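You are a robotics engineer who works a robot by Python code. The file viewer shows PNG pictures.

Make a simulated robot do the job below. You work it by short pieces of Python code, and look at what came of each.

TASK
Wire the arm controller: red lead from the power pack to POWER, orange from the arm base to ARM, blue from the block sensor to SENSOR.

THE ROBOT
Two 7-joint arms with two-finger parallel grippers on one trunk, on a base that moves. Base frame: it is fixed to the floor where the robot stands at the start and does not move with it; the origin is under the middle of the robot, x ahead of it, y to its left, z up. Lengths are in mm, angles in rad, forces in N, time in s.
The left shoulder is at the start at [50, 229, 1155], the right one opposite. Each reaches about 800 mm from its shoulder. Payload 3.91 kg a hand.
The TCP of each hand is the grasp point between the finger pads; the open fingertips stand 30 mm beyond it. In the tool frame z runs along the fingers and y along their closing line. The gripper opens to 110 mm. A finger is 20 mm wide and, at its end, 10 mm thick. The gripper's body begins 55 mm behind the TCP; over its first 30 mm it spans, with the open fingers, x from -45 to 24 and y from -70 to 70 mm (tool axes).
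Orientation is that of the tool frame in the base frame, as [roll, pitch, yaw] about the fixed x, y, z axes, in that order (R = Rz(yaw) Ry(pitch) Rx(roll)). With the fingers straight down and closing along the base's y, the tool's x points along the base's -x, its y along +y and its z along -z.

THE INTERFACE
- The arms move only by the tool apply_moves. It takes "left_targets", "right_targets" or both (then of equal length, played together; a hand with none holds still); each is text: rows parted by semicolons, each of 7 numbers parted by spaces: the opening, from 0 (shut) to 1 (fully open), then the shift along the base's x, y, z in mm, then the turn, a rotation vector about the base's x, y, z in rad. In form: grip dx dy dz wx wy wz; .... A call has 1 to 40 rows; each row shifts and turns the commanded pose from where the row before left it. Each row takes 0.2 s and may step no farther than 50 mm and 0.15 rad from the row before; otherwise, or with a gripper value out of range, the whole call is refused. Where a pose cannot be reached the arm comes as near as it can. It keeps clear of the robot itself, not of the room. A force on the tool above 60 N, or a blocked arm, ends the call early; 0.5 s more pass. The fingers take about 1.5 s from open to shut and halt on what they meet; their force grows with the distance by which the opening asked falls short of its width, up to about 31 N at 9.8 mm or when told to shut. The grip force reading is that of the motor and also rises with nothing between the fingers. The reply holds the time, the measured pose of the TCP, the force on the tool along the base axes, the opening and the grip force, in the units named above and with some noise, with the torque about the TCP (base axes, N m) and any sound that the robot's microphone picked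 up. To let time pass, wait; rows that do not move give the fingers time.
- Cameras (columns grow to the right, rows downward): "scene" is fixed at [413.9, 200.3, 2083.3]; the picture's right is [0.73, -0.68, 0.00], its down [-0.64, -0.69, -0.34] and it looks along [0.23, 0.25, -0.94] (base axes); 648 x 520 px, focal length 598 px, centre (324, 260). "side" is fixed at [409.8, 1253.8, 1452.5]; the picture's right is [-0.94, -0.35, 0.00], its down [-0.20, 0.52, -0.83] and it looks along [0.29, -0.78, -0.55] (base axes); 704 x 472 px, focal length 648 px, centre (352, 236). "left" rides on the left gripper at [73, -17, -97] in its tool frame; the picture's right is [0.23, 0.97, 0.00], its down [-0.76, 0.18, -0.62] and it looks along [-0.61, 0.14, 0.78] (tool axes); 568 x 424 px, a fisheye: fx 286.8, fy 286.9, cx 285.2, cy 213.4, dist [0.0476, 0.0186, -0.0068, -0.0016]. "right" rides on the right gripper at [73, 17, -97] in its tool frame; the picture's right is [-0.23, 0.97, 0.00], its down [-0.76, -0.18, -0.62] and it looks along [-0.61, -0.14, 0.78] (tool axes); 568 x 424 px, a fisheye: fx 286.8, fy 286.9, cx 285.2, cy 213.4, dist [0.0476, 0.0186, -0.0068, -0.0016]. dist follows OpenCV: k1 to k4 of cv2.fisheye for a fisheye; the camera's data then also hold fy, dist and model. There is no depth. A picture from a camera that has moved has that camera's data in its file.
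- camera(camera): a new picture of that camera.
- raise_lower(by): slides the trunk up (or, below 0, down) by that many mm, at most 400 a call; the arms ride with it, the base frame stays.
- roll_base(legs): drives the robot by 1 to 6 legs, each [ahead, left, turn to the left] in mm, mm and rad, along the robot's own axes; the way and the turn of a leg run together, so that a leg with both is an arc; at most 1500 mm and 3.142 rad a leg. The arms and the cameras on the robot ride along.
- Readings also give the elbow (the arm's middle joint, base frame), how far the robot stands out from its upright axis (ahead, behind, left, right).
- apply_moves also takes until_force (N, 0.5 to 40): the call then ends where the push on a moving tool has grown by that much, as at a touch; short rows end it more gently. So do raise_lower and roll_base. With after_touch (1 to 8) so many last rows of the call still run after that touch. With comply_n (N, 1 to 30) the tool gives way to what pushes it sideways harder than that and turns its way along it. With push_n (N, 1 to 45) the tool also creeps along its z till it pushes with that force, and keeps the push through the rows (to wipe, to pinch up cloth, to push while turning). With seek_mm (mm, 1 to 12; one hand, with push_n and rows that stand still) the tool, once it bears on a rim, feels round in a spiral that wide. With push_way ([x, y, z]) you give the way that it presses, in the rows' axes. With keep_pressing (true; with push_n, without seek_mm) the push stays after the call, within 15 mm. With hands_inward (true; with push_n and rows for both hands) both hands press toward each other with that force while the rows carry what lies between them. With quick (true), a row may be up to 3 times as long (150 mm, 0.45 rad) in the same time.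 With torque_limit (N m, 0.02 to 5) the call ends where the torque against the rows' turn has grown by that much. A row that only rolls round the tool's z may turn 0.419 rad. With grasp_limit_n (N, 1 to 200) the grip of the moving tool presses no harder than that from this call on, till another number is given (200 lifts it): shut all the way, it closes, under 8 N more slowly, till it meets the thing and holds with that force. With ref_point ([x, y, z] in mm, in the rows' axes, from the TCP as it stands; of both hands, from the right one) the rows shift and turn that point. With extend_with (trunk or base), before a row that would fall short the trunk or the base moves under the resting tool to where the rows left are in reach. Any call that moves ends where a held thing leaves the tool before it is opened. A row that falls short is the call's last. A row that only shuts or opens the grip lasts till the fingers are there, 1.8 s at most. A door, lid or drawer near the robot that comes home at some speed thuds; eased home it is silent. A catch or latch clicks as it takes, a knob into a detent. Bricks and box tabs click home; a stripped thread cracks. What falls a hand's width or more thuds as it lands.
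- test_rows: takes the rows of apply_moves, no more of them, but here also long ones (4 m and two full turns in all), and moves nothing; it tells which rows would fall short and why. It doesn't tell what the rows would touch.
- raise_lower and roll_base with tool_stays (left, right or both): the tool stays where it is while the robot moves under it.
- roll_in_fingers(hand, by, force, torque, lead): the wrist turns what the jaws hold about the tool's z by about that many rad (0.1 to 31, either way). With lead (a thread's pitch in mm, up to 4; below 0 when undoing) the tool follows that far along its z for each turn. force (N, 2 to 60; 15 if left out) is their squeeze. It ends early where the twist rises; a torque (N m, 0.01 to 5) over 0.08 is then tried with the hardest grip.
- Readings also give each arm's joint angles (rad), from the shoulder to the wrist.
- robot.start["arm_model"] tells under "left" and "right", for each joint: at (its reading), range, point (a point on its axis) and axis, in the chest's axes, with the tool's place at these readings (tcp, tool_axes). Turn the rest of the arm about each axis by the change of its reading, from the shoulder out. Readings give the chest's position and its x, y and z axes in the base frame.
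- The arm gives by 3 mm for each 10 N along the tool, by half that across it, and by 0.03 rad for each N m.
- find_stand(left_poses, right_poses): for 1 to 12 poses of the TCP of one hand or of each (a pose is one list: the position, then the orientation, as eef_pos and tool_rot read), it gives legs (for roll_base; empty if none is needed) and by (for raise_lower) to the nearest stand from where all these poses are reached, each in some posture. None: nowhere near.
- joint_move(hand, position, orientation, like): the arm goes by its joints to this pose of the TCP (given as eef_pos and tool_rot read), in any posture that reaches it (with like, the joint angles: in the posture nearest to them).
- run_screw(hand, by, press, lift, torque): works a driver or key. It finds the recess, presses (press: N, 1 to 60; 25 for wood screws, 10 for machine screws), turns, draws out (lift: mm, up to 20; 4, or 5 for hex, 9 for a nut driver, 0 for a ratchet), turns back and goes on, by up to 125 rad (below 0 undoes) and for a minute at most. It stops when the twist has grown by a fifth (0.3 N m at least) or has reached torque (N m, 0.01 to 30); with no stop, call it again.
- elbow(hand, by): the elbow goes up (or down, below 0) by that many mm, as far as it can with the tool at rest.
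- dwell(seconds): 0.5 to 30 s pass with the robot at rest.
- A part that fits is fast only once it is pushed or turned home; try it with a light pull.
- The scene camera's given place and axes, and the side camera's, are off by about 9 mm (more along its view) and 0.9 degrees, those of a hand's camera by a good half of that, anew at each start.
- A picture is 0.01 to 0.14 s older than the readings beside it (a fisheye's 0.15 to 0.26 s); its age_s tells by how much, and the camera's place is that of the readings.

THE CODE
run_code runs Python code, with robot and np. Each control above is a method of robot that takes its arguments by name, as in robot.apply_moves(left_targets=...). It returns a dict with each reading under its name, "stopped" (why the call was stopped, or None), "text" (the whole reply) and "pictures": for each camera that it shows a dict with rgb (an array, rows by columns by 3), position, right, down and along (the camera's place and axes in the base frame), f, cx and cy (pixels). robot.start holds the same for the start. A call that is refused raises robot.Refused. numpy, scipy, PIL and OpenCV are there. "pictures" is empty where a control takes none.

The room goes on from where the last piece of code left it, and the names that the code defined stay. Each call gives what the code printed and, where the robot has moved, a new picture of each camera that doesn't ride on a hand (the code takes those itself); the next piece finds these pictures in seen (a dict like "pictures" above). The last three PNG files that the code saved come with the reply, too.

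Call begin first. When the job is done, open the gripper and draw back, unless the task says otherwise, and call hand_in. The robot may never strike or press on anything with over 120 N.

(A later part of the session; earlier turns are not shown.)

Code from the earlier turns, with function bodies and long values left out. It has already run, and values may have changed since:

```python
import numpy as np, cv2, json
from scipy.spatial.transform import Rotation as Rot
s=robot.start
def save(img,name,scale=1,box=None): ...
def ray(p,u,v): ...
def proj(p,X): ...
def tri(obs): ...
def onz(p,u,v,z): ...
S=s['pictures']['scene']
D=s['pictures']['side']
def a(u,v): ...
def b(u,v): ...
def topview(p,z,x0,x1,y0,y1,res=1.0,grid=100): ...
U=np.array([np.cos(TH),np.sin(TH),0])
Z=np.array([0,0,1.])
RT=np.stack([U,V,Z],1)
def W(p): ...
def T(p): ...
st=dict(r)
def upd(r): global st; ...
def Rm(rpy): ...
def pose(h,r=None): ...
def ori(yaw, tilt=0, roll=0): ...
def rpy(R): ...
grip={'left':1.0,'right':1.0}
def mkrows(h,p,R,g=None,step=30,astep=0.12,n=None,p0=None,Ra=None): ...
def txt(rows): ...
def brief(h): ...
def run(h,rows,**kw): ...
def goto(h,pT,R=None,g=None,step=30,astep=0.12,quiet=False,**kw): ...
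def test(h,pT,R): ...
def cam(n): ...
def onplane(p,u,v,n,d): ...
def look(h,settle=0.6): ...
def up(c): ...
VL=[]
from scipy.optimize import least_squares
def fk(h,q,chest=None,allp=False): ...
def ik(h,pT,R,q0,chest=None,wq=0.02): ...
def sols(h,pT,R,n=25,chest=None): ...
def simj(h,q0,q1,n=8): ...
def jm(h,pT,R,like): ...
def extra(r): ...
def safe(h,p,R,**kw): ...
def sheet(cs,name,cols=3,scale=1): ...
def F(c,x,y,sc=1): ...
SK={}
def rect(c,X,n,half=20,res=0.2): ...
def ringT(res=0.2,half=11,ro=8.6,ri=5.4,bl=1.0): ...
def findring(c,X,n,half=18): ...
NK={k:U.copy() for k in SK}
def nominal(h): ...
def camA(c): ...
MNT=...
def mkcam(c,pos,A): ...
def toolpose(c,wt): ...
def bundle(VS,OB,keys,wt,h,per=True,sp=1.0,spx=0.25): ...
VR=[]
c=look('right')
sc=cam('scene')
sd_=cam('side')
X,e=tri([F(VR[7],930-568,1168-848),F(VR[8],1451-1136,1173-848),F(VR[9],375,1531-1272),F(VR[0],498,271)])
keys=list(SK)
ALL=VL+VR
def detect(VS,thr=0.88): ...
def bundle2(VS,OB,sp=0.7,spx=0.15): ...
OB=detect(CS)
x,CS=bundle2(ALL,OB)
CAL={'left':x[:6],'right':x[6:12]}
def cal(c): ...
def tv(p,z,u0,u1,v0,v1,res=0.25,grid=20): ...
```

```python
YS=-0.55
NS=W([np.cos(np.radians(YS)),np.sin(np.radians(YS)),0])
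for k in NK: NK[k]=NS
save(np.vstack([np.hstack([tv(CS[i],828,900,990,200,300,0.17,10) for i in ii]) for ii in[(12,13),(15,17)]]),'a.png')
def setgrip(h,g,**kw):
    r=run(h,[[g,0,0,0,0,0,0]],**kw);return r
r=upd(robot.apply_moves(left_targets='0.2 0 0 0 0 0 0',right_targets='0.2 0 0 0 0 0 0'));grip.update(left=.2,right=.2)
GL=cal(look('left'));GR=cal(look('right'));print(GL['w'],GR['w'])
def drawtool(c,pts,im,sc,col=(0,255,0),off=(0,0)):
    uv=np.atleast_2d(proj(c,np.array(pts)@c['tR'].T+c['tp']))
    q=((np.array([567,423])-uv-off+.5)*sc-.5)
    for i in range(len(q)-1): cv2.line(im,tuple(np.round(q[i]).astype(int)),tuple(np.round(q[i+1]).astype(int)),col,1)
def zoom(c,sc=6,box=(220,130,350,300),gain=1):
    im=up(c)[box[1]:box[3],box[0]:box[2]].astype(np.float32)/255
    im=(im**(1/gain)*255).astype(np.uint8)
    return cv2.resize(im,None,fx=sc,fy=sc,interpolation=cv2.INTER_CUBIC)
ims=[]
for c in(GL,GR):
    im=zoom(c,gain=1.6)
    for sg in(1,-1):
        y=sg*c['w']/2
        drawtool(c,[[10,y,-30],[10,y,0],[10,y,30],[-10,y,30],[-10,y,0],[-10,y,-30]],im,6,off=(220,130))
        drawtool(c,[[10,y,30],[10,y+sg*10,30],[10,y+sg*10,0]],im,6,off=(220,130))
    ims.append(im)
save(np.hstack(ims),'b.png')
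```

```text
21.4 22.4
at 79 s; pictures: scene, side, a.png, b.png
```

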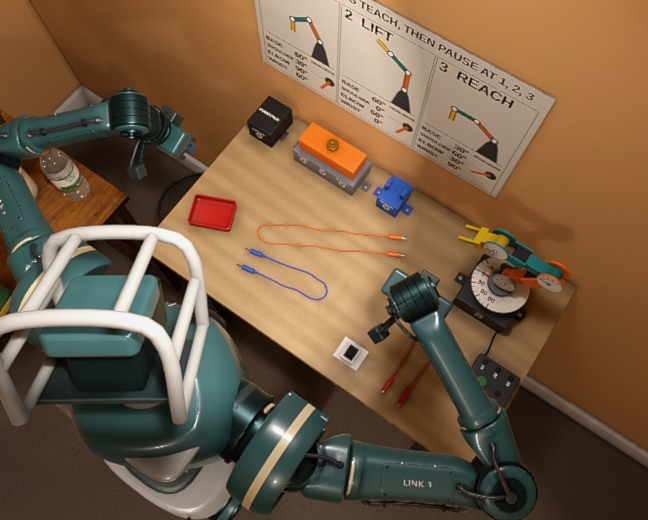

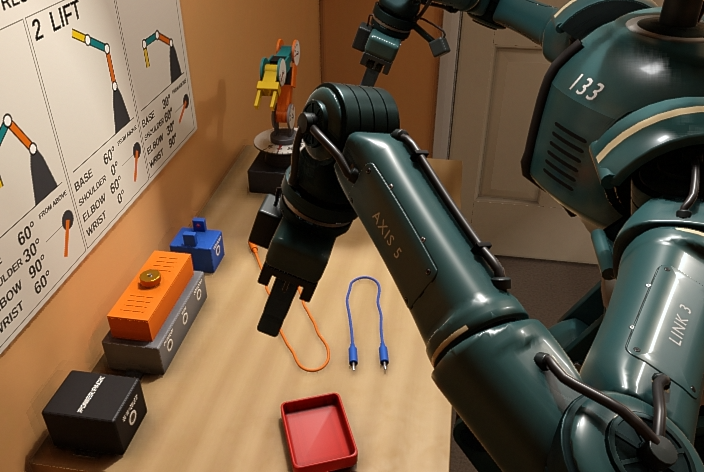

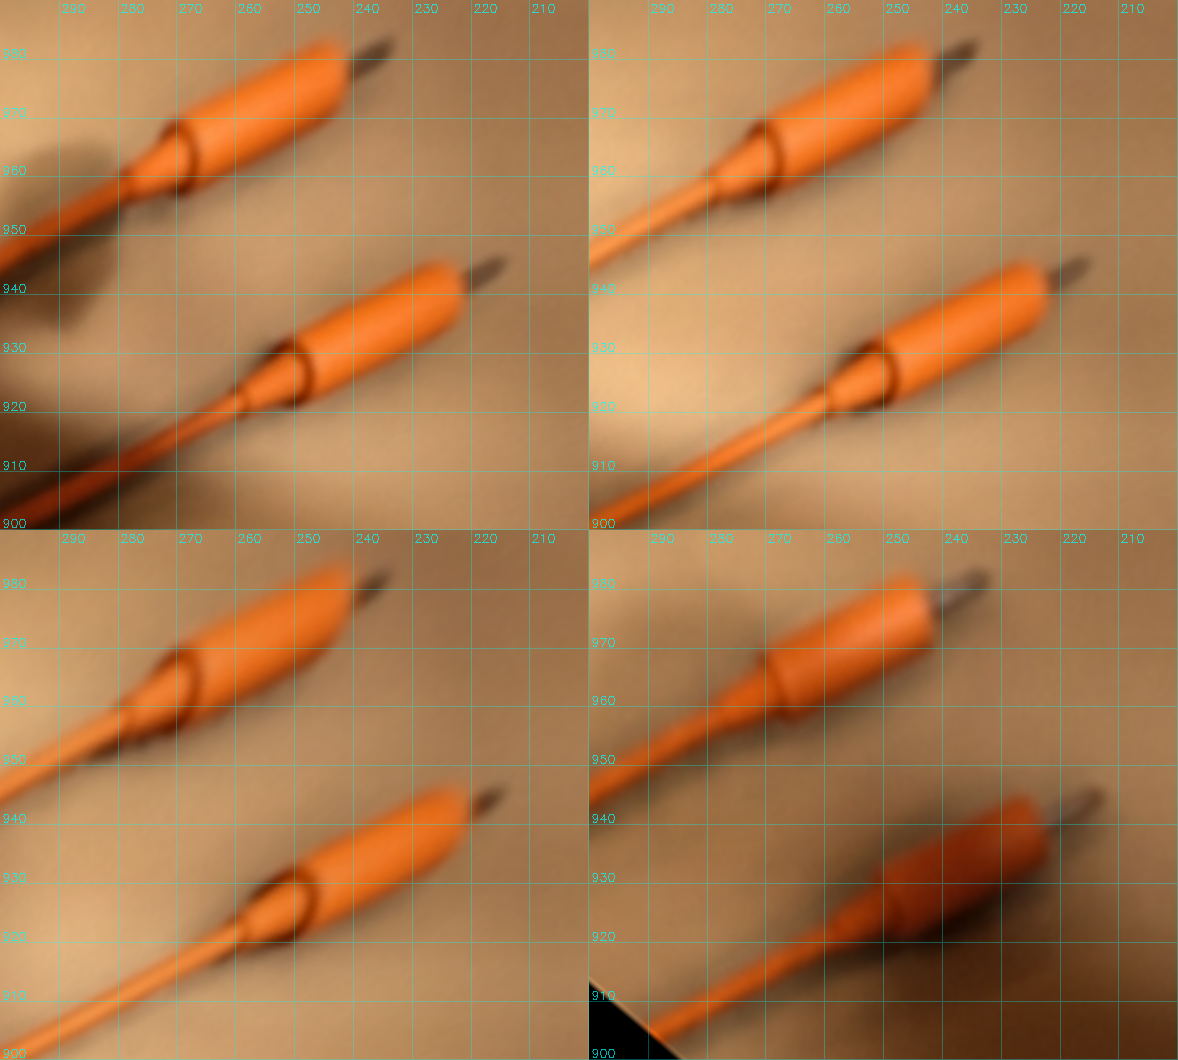

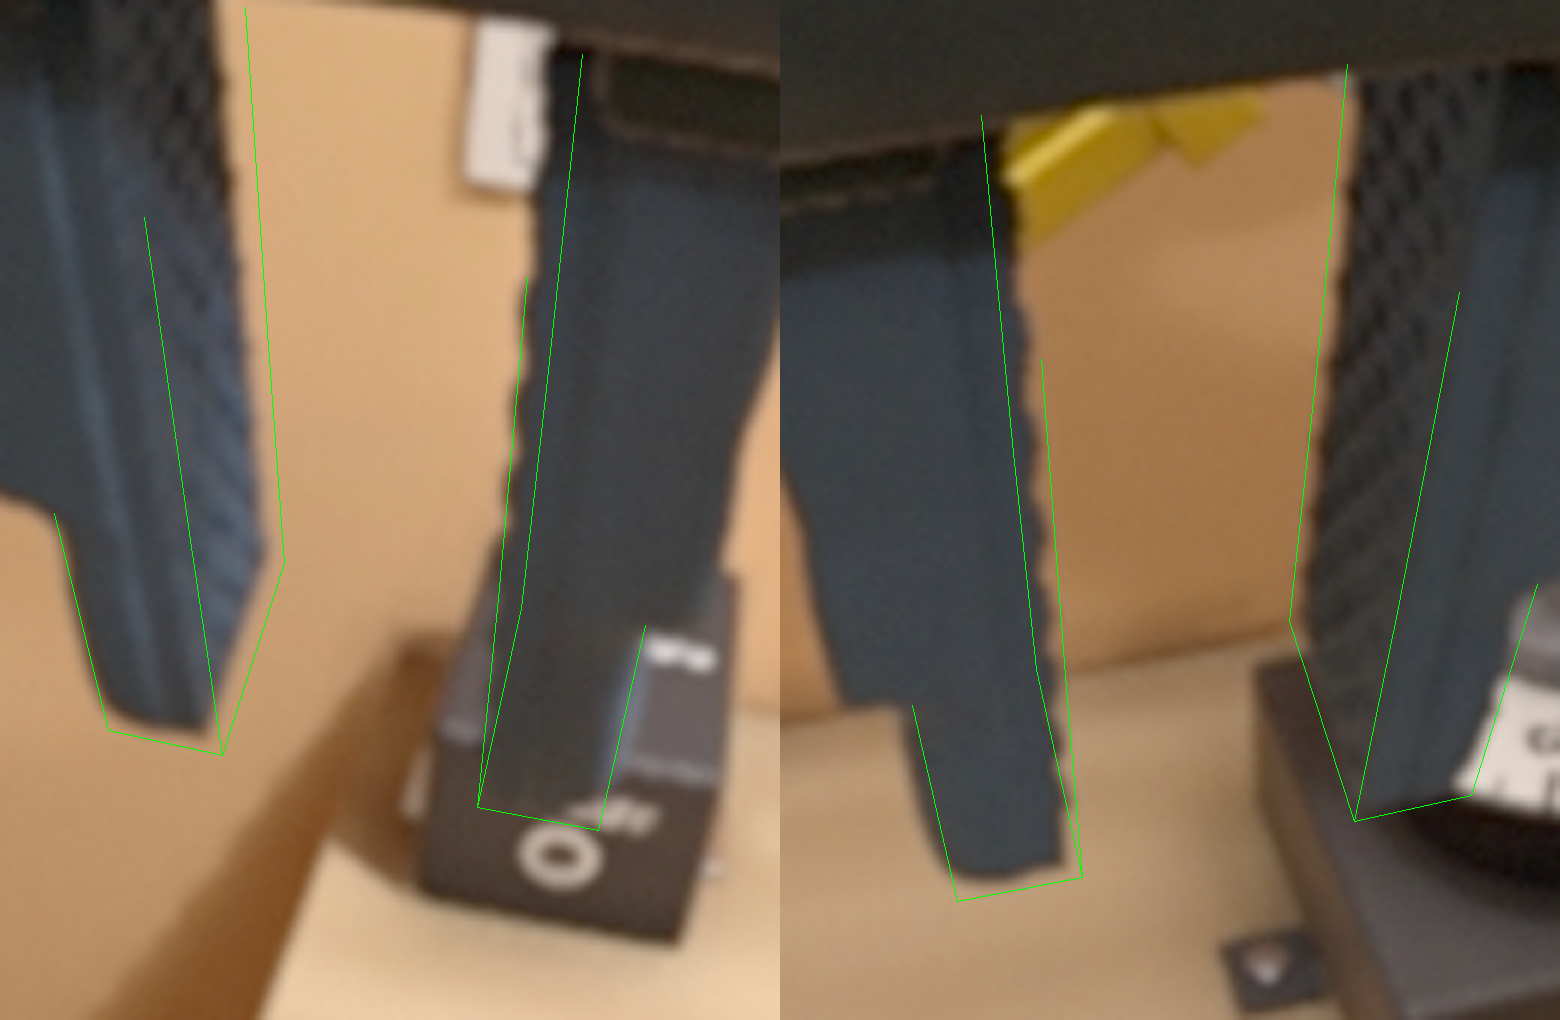

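```python
Rp=s['pictures']['right']
print('wall foot',T(onz(Rp,400/2,325/2,0)),T(onz(Rp,495/2,450/2,0)),T(onz(Rp,205/2,20/2,0)))
ch=[317,185,1155]
for h,p,q in [('left',[680,100,858],[1.3,0.5,-1.3,1.7,1.2,-1.9,-2.0]),('right',[680,60,858],[1.3,1.0,-1.3,1.9,-1.8,1.7,1.0])]:
    for dz in(0,100,250):
        qq,e=ik(h,np.array(p)+[0,0,dz],ori(180,10),np.array(q),ch);print(h,dz,qq,round(e,3),T(fk(h,qq,ch,True)[2][3]))
# model arm outline
for k,(p,q) in {'elbow':((1259,668),(889,97)),'wrist':((1097,571),(847,155)),'shoulder':((1120,668),(874,289)),'tip1':((988,533),(817,266)),'tip2':((1008,499),(768,261)),'block':((664,875),(1258,620))}.items(): print(k,T(tri([a(*p),b(*q)])[0]))
```

```text
wall foot [ 644.25 -989.39    0.  ] [1075.49 -978.77    0.  ] [-151.98 -969.71    0.  ]
left 0 [ 1.07 -0.01 -1.35  1.47  1.22 -1.75 -1.73] 0.0 [ 641.28  389.91 1011.16]
left 100 [ 1.24 -0.04 -1.24  1.53  1.39 -1.89 -1.63] 0.0 [ 661.44  383.84 1060.69]
left 250 [ 1.64 -0.06 -1.19  1.42  1.77 -1.96 -1.57] 0.0 [ 674.04  376.31 1183.36]
right 0 [ 1.12  0.66 -1.4   1.94 -1.77  1.65  1.25] 0.0 [ 599.9  -218.56 1046.43]
right 100 [ 1.32  0.67 -1.31  2.01 -1.54  1.79  1.34] 0.0 [ 615.83 -220.12 1095.29]
right 250 [ 1.67  0.62 -1.22  1.9  -1.17  1.96  1.4 ] 0.0 [ 628.83 -207.93 1187.75]
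elbow [ 945.88  -36.41 1066.85]
wrist [ 945.6    73.03 1067.31]
shoulder [945.9   23.69 963.47]
tip1 [ 948.69  141.18 1026.8 ]
tip2 [ 976.    142.62 1028.46]
block [685.33 200.38 852.73]
at 79 s; pictures: none, as the robot has not moved
```

```python
r=upd(robot.roll_base(legs=[[-100,0,0],[0,-250,0]]));extra(r);print(T(st['chest position']),st['robot x, y, heading'])
def yawof(h):
    Rt=RT.T@pose(h)[1];return np.degrees(np.arctan2(-Rt[0,1],Rt[1,1]))
def pathrows(h,way,g=None,step=30,astep=0.12):
    p0,Ra=pose(h);rows=[]
    for p,R in way:
        rows+=mkrows(h,W(p),R,g,step,astep,p0=p0,Ra=Ra);p0,Ra=W(p),R
    return rows
def follow(h,way,g=None,step=30,astep=0.12,**kw):
    rows=pathrows(h,way,g,step,astep)
    t=robot.test_rows(**{h+'_targets':txt(pathrows(h,way,g,60,0.2))})['text']
    if 'every row' not in t: print('NOT RUN',t);return None
    r=run(h,rows,**kw);brief(h);return r
follow('right',[([720,-20,1020],ori(90,10)),([700,60,950],ori(180,10))],g=0.3)
c=cal(look('right'));save(up(c),'a.png',2)
save(tv(c,828,630,760,20,150,0.17,10),'b.png')
```

```text
[ 296.32  134.89 1157.  ] [261.6, 195.1, 0.218]
NOT RUN right hand would fall short: row 6, 7, 8, 9, 10, 11, 12, 13, 14, 15, 16 (row 6: joint 7 at its end (1 is at the shoulder); short by 13.0 mm and 0.209 rad; another posture of the arm reaches the last pose; with extend_with the robot looks for a place from which the rows are in reach)
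at 84 s; pictures: scene, side, a.png, b.png
```

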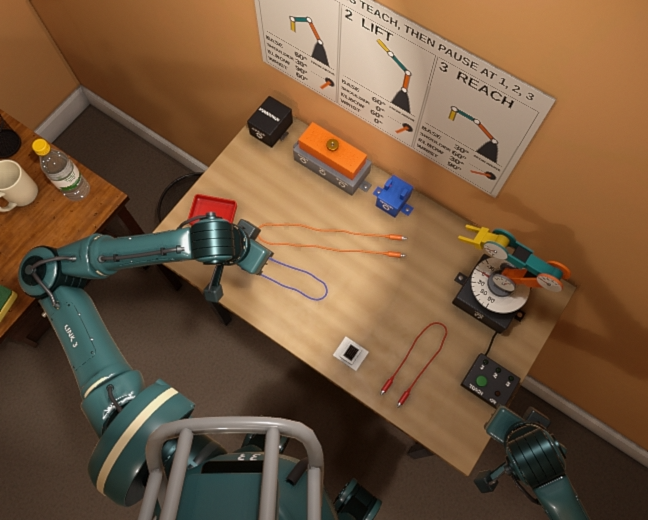

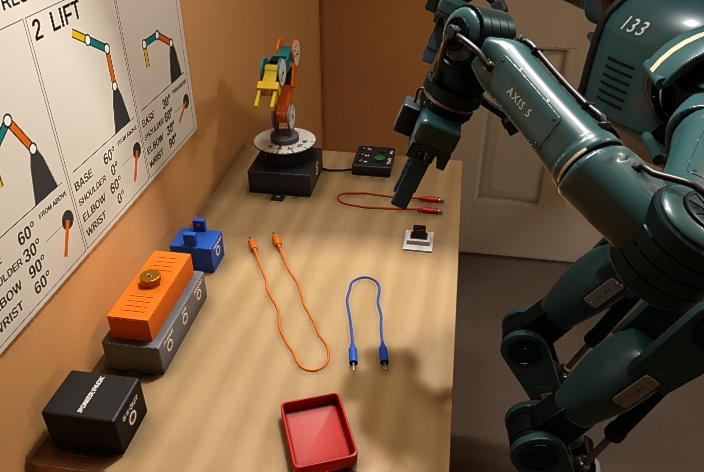

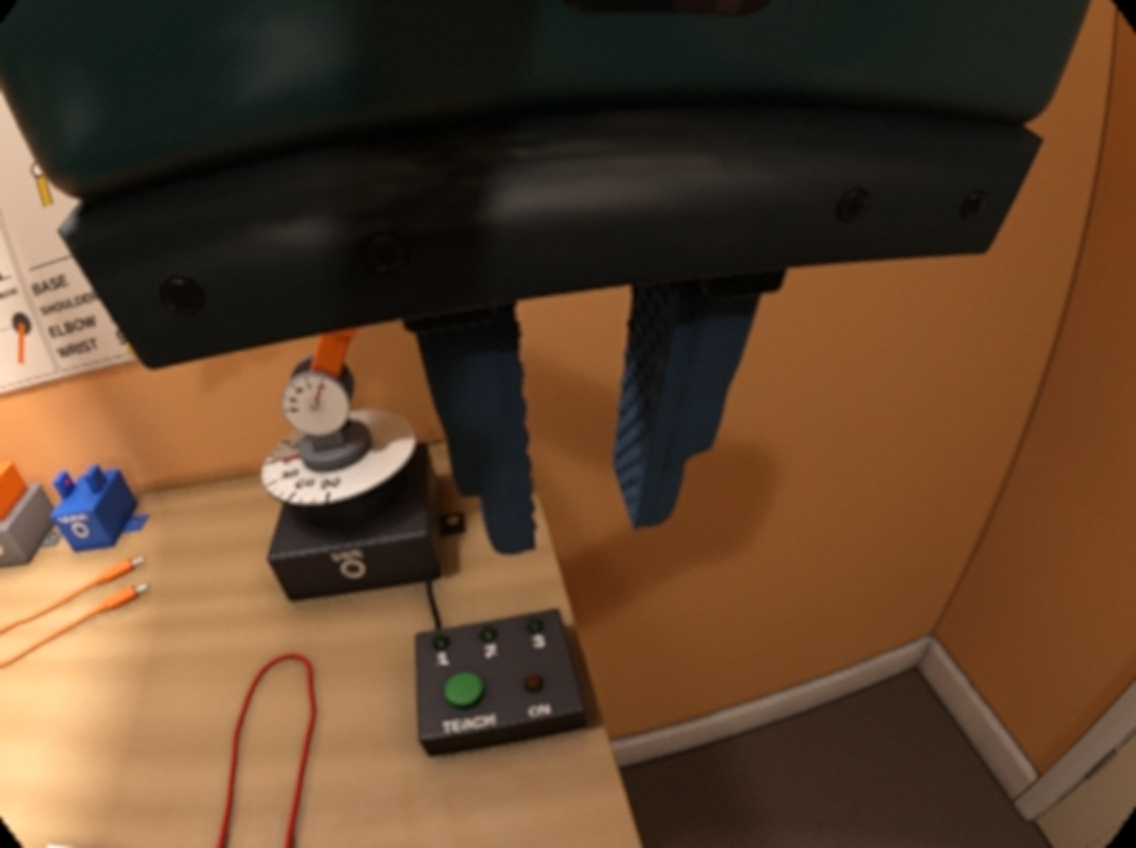

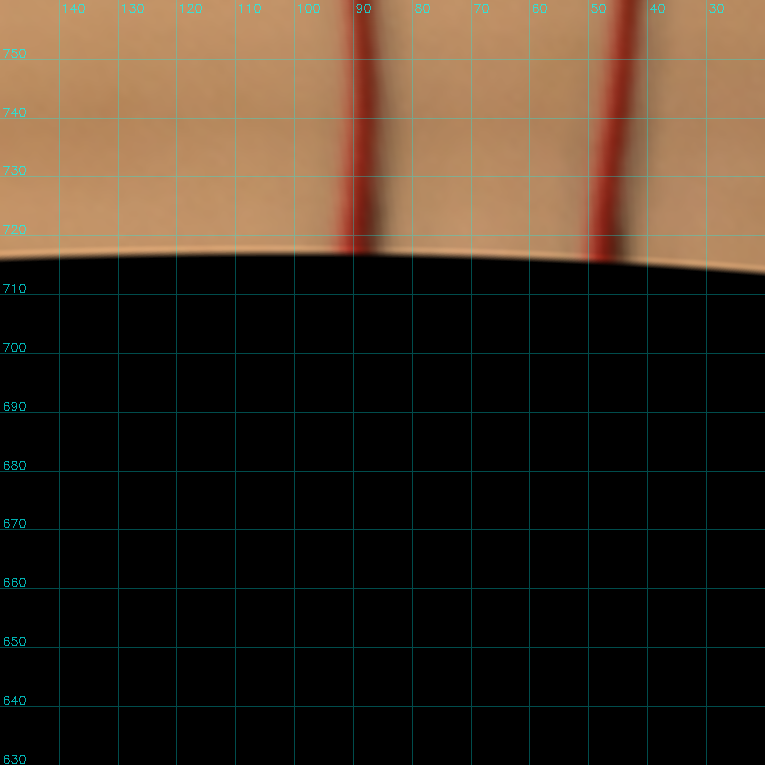

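```python
brief('right')
q0=np.array(st['right_joint angles'])
pg=[720,-60,1090]
qg,e=ik('right',pg,ori(180,0),np.r_[q0[:4],q0[4]+np.pi,-q0[5],q0[6]]);print(qg,e)
simj('right',q0,qg,9)
```

```text
right T [ 697.55 -120.   1070.7 ] yaw -0.3 tilt 19.9 roll -0.3 F [-0.01  0.41  0.2 ] w 22.4 0.1 q [ 1.5   1.14 -1.14  2.25 -1.68  1.72 -2.07] elb [ 496.72 -368.02 1155.2 ]
[ 1.59  0.79 -1.19  1.88  1.71 -1.94 -2.03] 1.421774402246325e-05
tcp [ 697.52 -119.34 1069.9 ] elb [ 494.39 -368.11 1155.42] wr [ 632.58 -117.81 1248.45]
tcp [ 673.41   -4.04 1099.22] elb [ 506.24 -361.45 1156.23] wr [ 644.59 -112.49 1252.55]
tcp [ 661.66   70.32 1187.58] elb [ 517.79 -354.28 1157.3 ] wr [ 656.35 -106.62 1256.63]
tcp [ 697.12   85.94 1285.11] elb [ 529.   -346.61 1158.64] wr [ 667.84 -100.2  1260.66]
tcp [ 774.02   57.21 1331.31] elb [ 539.85 -338.45 1160.23] wr [ 679.02  -93.24 1264.65]
tcp [ 847.96   15.54 1297.82] elb [ 550.33 -329.82 1162.06] wr [ 689.86  -85.73 1268.59]
tcp [ 868.01  -15.39 1208.34] elb [ 560.39 -320.75 1164.12] wr [ 700.34  -77.68 1272.46]
tcp [ 815.38  -34.88 1121.62] elb [ 570.03 -311.23 1166.4 ] wr [ 710.42  -69.11 1276.26]
tcp [ 720.  -60. 1090.] elb [ 579.21 -301.31 1168.89] wr [ 720.08  -60.02 1280.  ]
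at 84 s; pictures: none, as the robot has not moved
```

```python
safe('right',[680,-260,1080],ori(0,20))
q0=np.array(st['right_joint angles'])
pg=[700,-260,1080]
qg,e=ik('right',pg,ori(150,-10),np.r_[q0[:4],q0[4]+np.pi,-q0[5],q0[6]]);print(qg,e)
simj('right',q0,qg,9)
try: jm('right',pg,ori(150,-10),qg)
except robot.Refused as ex: print(ex)
```

```text
right T [ 678.63 -259.37 1079.8 ] yaw -0.3 tilt 19.9 roll -0.1 F [-0.13  0.34  0.1 ] w 22.4 0.1 q [ 1.43  1.57 -1.07  2.14 -1.57  1.59 -2.57] elb [ 367.6  -405.38 1163.5 ]
[ 1.49  1.35 -1.1   1.96  1.54 -1.86 -2.04] 1.5108301210906123e-05
tcp [ 678.92 -259.02 1079.11] elb [ 368.39 -403.83 1164.04] wr [ 614.18 -258.28 1257.75]
tcp [ 704.6  -157.64 1120.18] elb [ 376.64 -403.2  1163.  ] wr [ 621.34 -257.25 1258.9 ]
tcp [ 725.45 -101.91 1205.68] elb [ 384.89 -402.35 1162.06] wr [ 628.52 -256.   1260.07]
tcp [ 757.7  -111.96 1291.06] elb [ 393.12 -401.27 1161.24] wr [ 635.7  -254.52 1261.24]
tcp [ 801.23 -171.28 1328.57] elb [ 401.34 -399.96 1160.52] wr [ 642.89 -252.81 1262.42]
tcp [ 836.79 -239.57 1296.8 ] elb [ 409.53 -398.43 1159.92] wr [ 650.07 -250.87 1263.59]
tcp [ 837.69 -279.5  1213.91] elb [ 417.68 -396.67 1159.43] wr [ 657.24 -248.68 1264.77]
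tcp [ 788.74 -279.83 1126.27] elb [ 425.79 -394.7  1159.05] wr [ 664.37 -246.25 1265.94]
tcp [ 700. -260. 1080.] elb [ 433.85 -392.5  1158.78] wr [ 671.48 -243.56 1267.13]
right T [ 700.64 -260.79 1081.6 ] yaw 149.8 tilt -10.0 roll -0.1 F [-0.06  0.22  1.1 ] w 22.4 0.0 q [ 1.43  1.35 -1.04  1.96  1.53 -1.87 -2.04] elb [ 435.26 -391.27 1156.2 ]
at 90 s; pictures: scene, side
```

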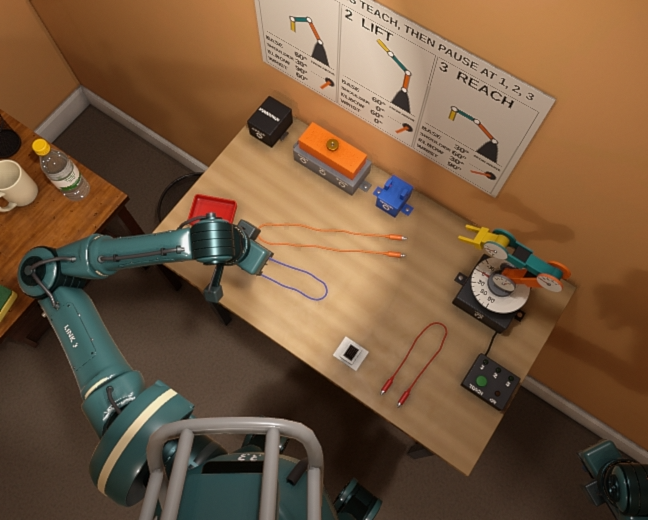

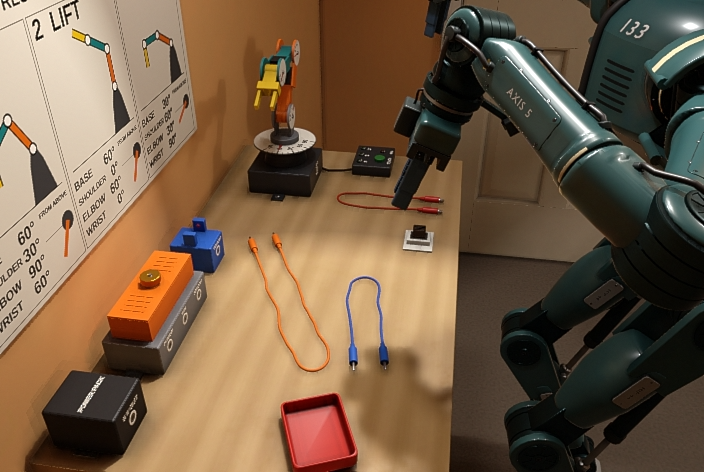

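```python
follow('right',[([690,-60,990],ori(180,0)),([690,55,920],ori(180,10))],g=0.3)
c=cal(look('right'));save(up(c),'a.png',2)
save(tv(c,828,630,760,20,150,0.17,10),'b.png')
```

```text
right T [689.65  55.1  919.1 ] yaw -179.8 tilt 10.1 roll 0.1 F [-0.62 -0.48 -0.5 ] w 33.5 0.1 q [ 1.23  0.49 -1.32  1.81  1.46 -1.77 -1.85] elb [ 617.36 -224.01 1066.6 ]
at 94 s; pictures: scene, side, a.png, b.png
```

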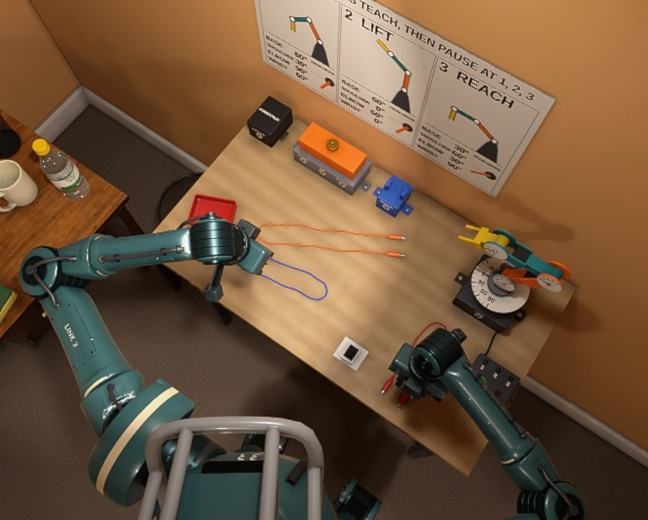

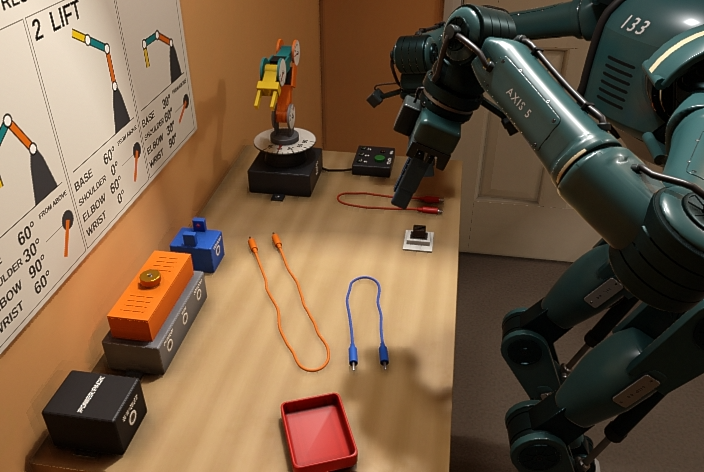

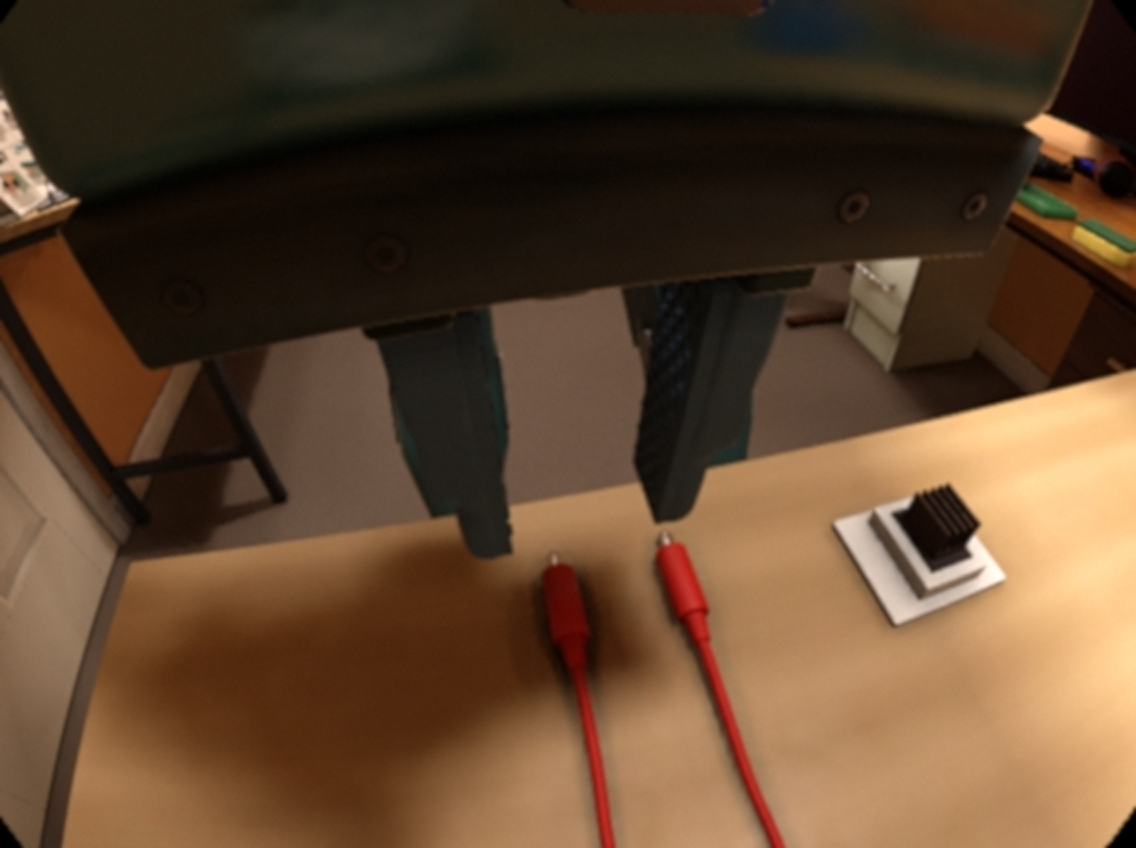

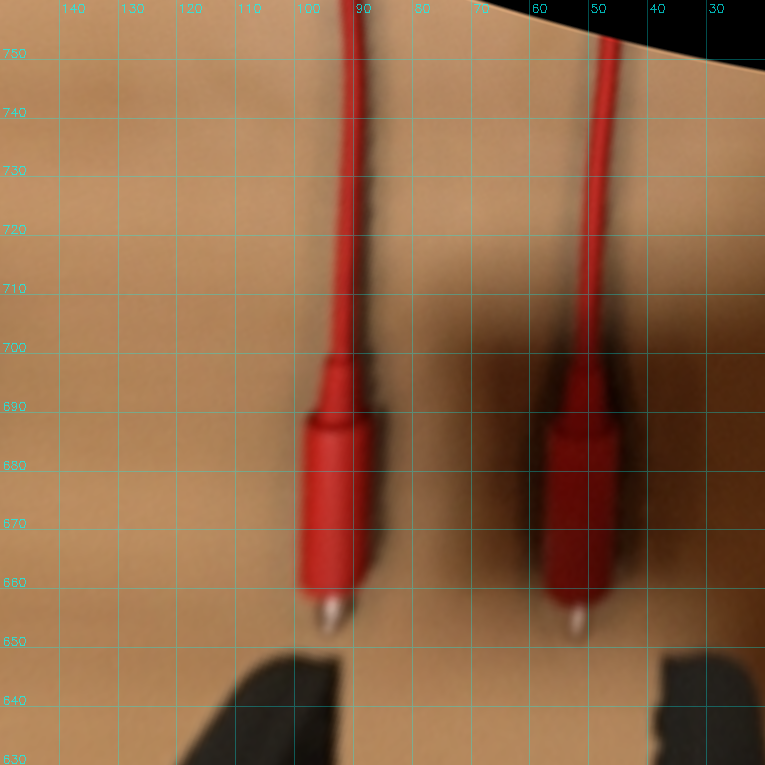

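```python
ZT=822.0
def where(h,n=1):
    c=cal(look(h));return c
def moveby(h,dT,w=(0,0,0),n=None,step=10,**kw):
    d=W(dT);w=W(w)
    if n is None:n=int(max(1,np.ceil(np.linalg.norm(d)/step),np.ceil(np.linalg.norm(w)/0.1)))
    r=run(h,[[grip[h],*(d/n),*(w/n)]]*n,**kw);return r
def dirT(yaw): return np.array([np.cos(np.radians(yaw)),np.sin(np.radians(yaw)),0])
def plugpts(front,d,L=28,r=6,pin=10,pr=2.7):
    d=np.array(d,float);d/=np.linalg.norm(d);e1=np.cross(d,Z);e1/=np.linalg.norm(e1);e2=np.cross(e1,d)
    t=np.linspace(0,2*np.pi,33)[:,None];C=np.cos(t)*e1+np.sin(t)*e2
    return [front+r*C,front-L*d+r*C,front+pin*d+pr*C,np.array([front+r*e1,front-L*d+r*e1]),np.array([front-r*e1,front-L*d-r*e1])]
def draww(c,polys,im,sc,off,col=(0,255,0)):
    for P in polys:
        q=((np.array([567,423])-np.atleast_2d(proj(c,P))-off+.5)*sc-.5)
        cv2.polylines(im,[np.round(q*16).astype(np.int32)],False,col,1,cv2.LINE_AA,4)
    return im
def show(c,polys,center,half=55,sc=8,gain=1.4):
    uv=np.array([567,423])-proj(c,center);x0=int(np.clip(uv[0]-half,0,568-2*half));y0=int(np.clip(uv[1]-half,0,424-2*half))
    im=zoom(c,sc,(x0,y0,x0+2*half,y0+2*half),gain)
    return np.hstack([im.copy(),draww(c,polys,im,sc,np.array([x0,y0]))])
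fB=np.array([661,51.4,828]);yB=179
def tcpfor(front,yaw,tilt,back=16.5,clear=0.7):
    t=np.radians(tilt);hz=30*np.cos(t)+10*np.sin(t)+clear
    p=np.array(front,float)-dirT(yaw)*(back+(hz-6)*np.tan(t));p[2]=ZT+hz;return p
pB=tcpfor(fB,yB,10);print(pB)
goto('right',pB+[0,0,16],ori(yB,10),g=0.25,step=15)
c=where('right');print(T(c['tp']))
save(show(c,plugpts(W(fB),W(dirT(yB))),W(fB+[14,0,0]),45,8),'a.png')
```

```text
[682.08  51.03 853.98]
right T [681.04  50.32 869.2 ] yaw 178.7 tilt 10.1 roll 0.0 F [-0.04 -0.2   0.2 ] w 27.6 0.1 q [ 1.14  0.52 -1.38  1.82  1.37 -1.68 -1.85] elb [ 604.51 -227.55 1045.5 ]
[680.06  50.93 869.04]
at 96 s; pictures: scene, side, a.png
```

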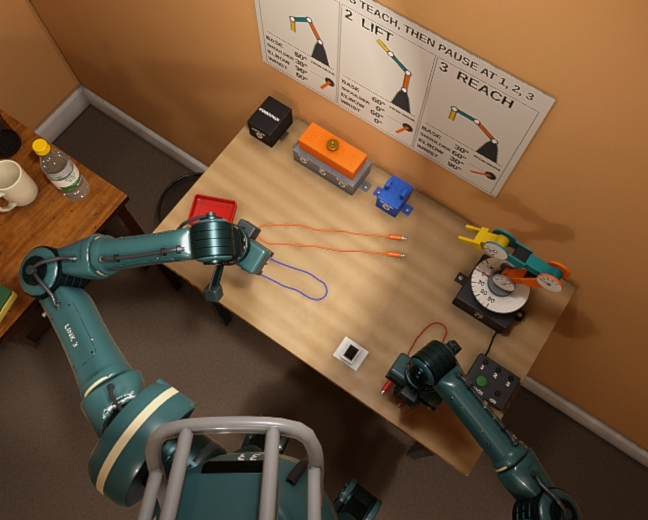

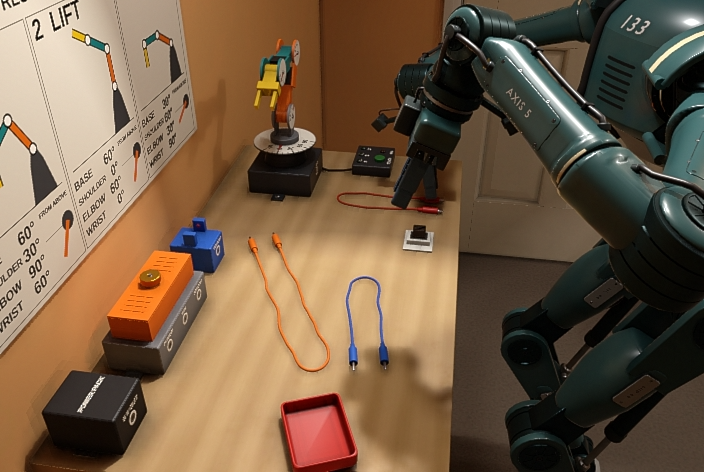

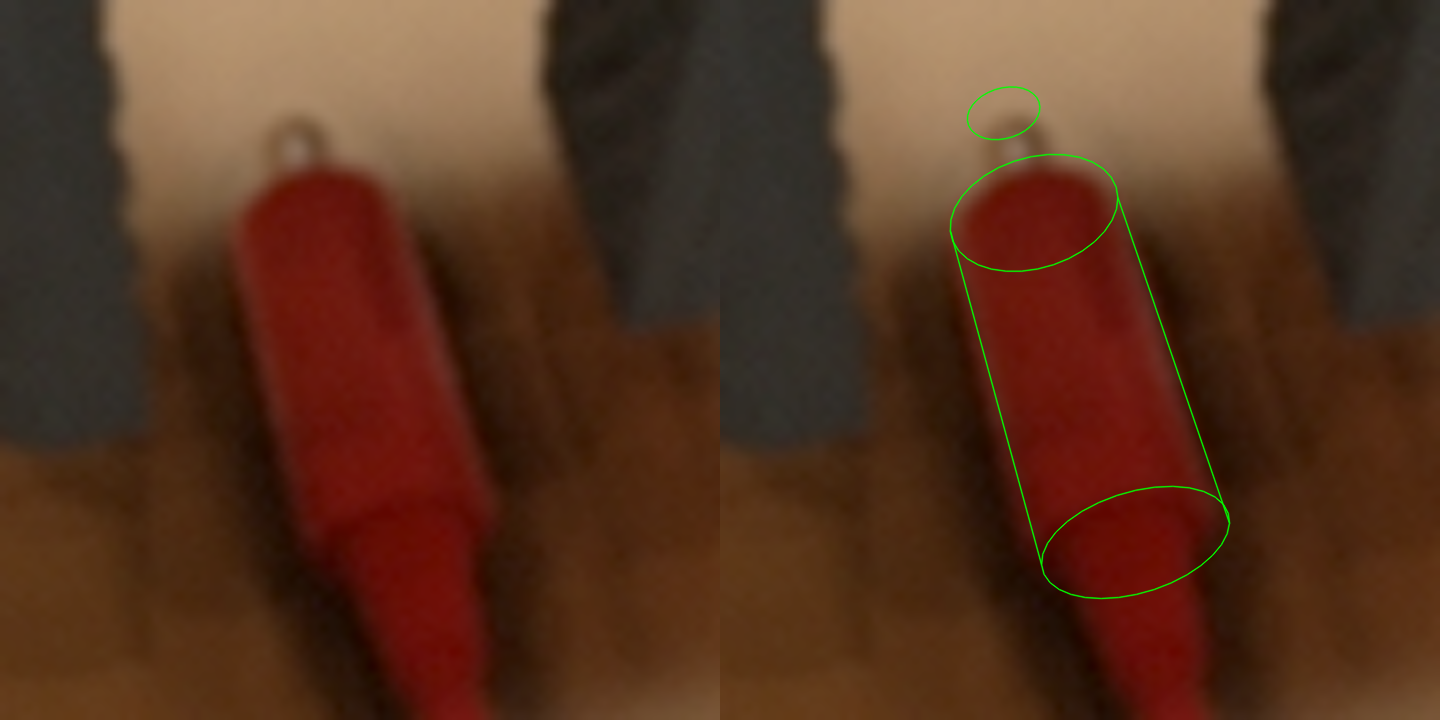

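```python
r=moveby('right',[3,0,-9]);brief('right')
r=moveby('right',[0,0,-10],n=10,until_force=2.5);brief('right')
c=where('right');print(T(c['tp']));brief('right')
```

```text
right T [685.44  51.72 861.  ] yaw 178.8 tilt 10.1 roll 0.0 F [0.57 0.28 0.5 ] w 27.6 0.1 q [ 1.13  0.51 -1.38  1.79  1.36 -1.67 -1.87] elb [ 604.05 -223.56 1042.8 ]
right T [684.92  51.22 852.  ] yaw 178.7 tilt 10.1 roll 0.0 F [0.62 0.48 1.5 ] w 27.8 0.1 q [ 1.11  0.51 -1.39  1.78  1.34 -1.65 -1.88] elb [ 602.63 -224.89 1039.1 ]
[684.37  51.49 851.33]
right T [684.92  51.22 852.  ] yaw 178.7 tilt 10.1 roll 0.0 F [ 0.14 -0.75  1.7 ] w 27.5 0.2 q [ 1.11  0.51 -1.4   1.78  1.34 -1.65 -1.88] elb [ 602.63 -224.89 1039.1 ]
at 99 s; pictures: scene, side
```

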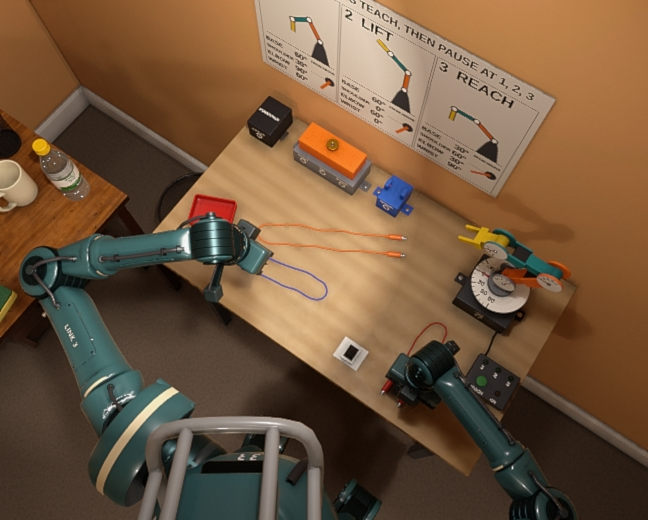

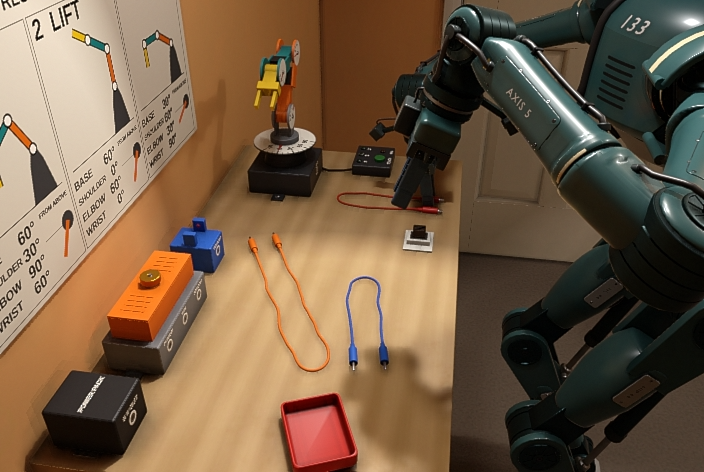

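```python
c0=c
moveby('right',[0,0,1.0]);brief('right')
setgrip('right',0.12);setgrip('right',0);brief('right')
c1=where('right');print(T(c1['tp']))
fB=np.array([662.3,51.6,827])
moveby('right',[0,0,30],step=6);brief('right')
c2=where('right')
P=plugpts(W(fB),W(dirT(yB)),pin=9.5)
P2=[(p-c1['tp'])@c1['tR']@c2['tR'].T+c2['tp'] for p in P]
save(np.vstack([show(c1,P,P[0][0]+W([14,0,0]),45,7),show(c2,P2,P2[0][0]+W([14,0,0]),45,7)]),'a.png')
```

```text
right T [684.92  51.22 852.  ] yaw 178.7 tilt 10.1 roll 0.0 F [ 0.59 -0.13  0.5 ] w 27.5 0.1 q [ 1.11  0.51 -1.4   1.78  1.34 -1.65 -1.88] elb [ 602.63 -224.89 1039.1 ]
  >> None | left_mean force: [-0.05, -0.13, 0.21] | right_mean force: [0.22, -0.32, 0.12]
  >> None | left_mean force: [0.04, -0.04, -0.18] | right_mean force: [-0.73, -0.04, 0.1]
right T [684.92  51.22 852.1 ] yaw 178.7 tilt 10.1 roll 0.0 F [-0.93  0.41  0.7 ] w 10.4 31.3 q [ 1.11  0.51 -1.4   1.78  1.34 -1.65 -1.88] elb [ 602.63 -224.89 1039.1 ]
[684.35  51.47 851.46]
right T [684.9   51.12 881.3 ] yaw 178.7 tilt 10.1 roll 0.0 F [ 0.17 -0.65  1.  ] w 10.4 31.0 q [ 1.18  0.51 -1.38  1.81  1.41 -1.69 -1.84] elb [ 608.18 -229.48 1053.7 ]
at 104 s; pictures: scene, side, a.png
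```

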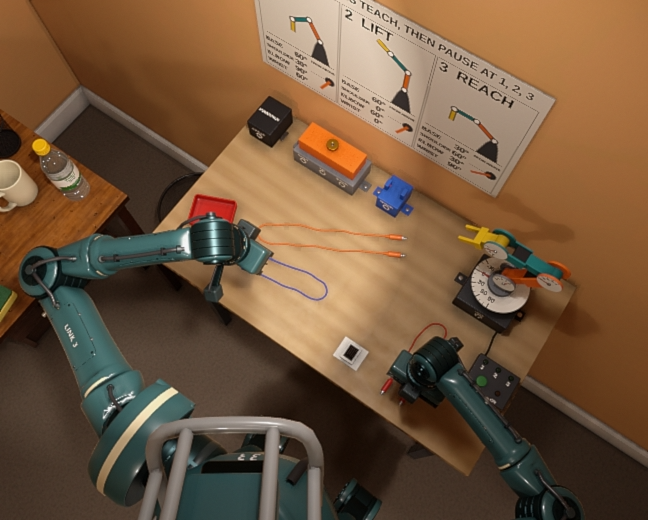

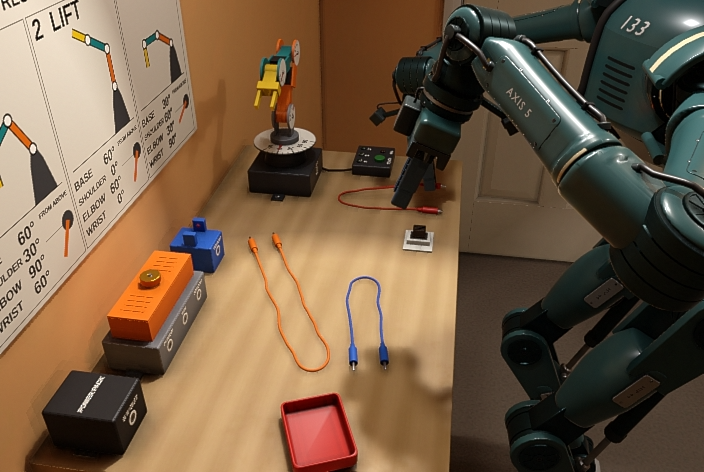

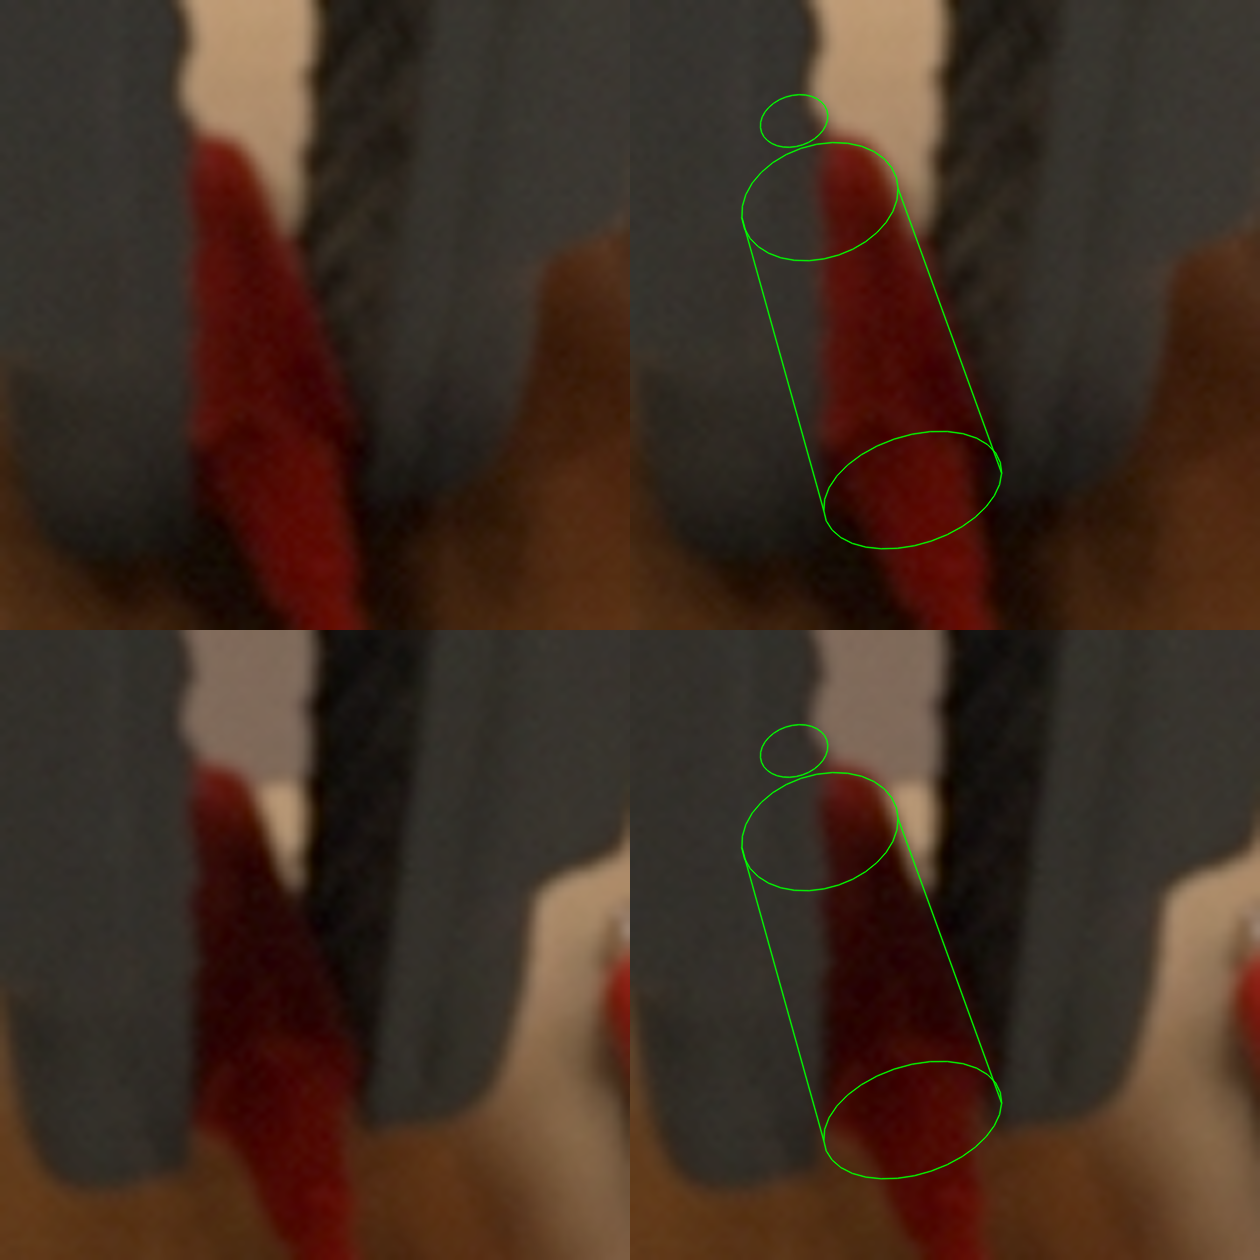

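```python
HB=dict(c=c2,front=c1['tR'].T@(W([661.4,51.5,827.2])-c1['tp']),d=c1['tR'].T@W(dirT(178.7)));print(HB['front'],HB['d'])
follow('right',[([690,20,930],ori(180,10)),([690,-120,940],ori(180,10))],step=15)
follow('left',[([700,330,1020],ori(-90,10)),([690,200,970],ori(-150,10)),([690,95,920],ori(-180,10))],g=0.25)
c=where('left');save(up(c),'a.png',2)
save(tv(c,827,630,760,20,150,0.17,10),'b.png')
```

```text
[-18.34   0.48  27.9 ] [-0.98  0.    0.18]
right T [ 690.12 -119.3   941.  ] yaw -179.9 tilt 10.1 roll -0.1 F [-0.58  0.64 -0.4 ] w 10.4 31.6 q [ 1.22  0.99 -1.23  1.94  1.55 -1.78 -2.21] elb [ 525.04 -344.21 1100.5 ]
left T [690.84  94.35 920.  ] yaw 179.8 tilt 10.0 roll -0.3 F [0.13 0.59 0.1 ] w 27.6 0.0 q [ 1.29  0.12 -1.4   1.53  1.45 -1.74 -1.75] elb [ 646.95  379.94 1075.5 ]
at 115 s; pictures: scene, side, a.png, b.png
```

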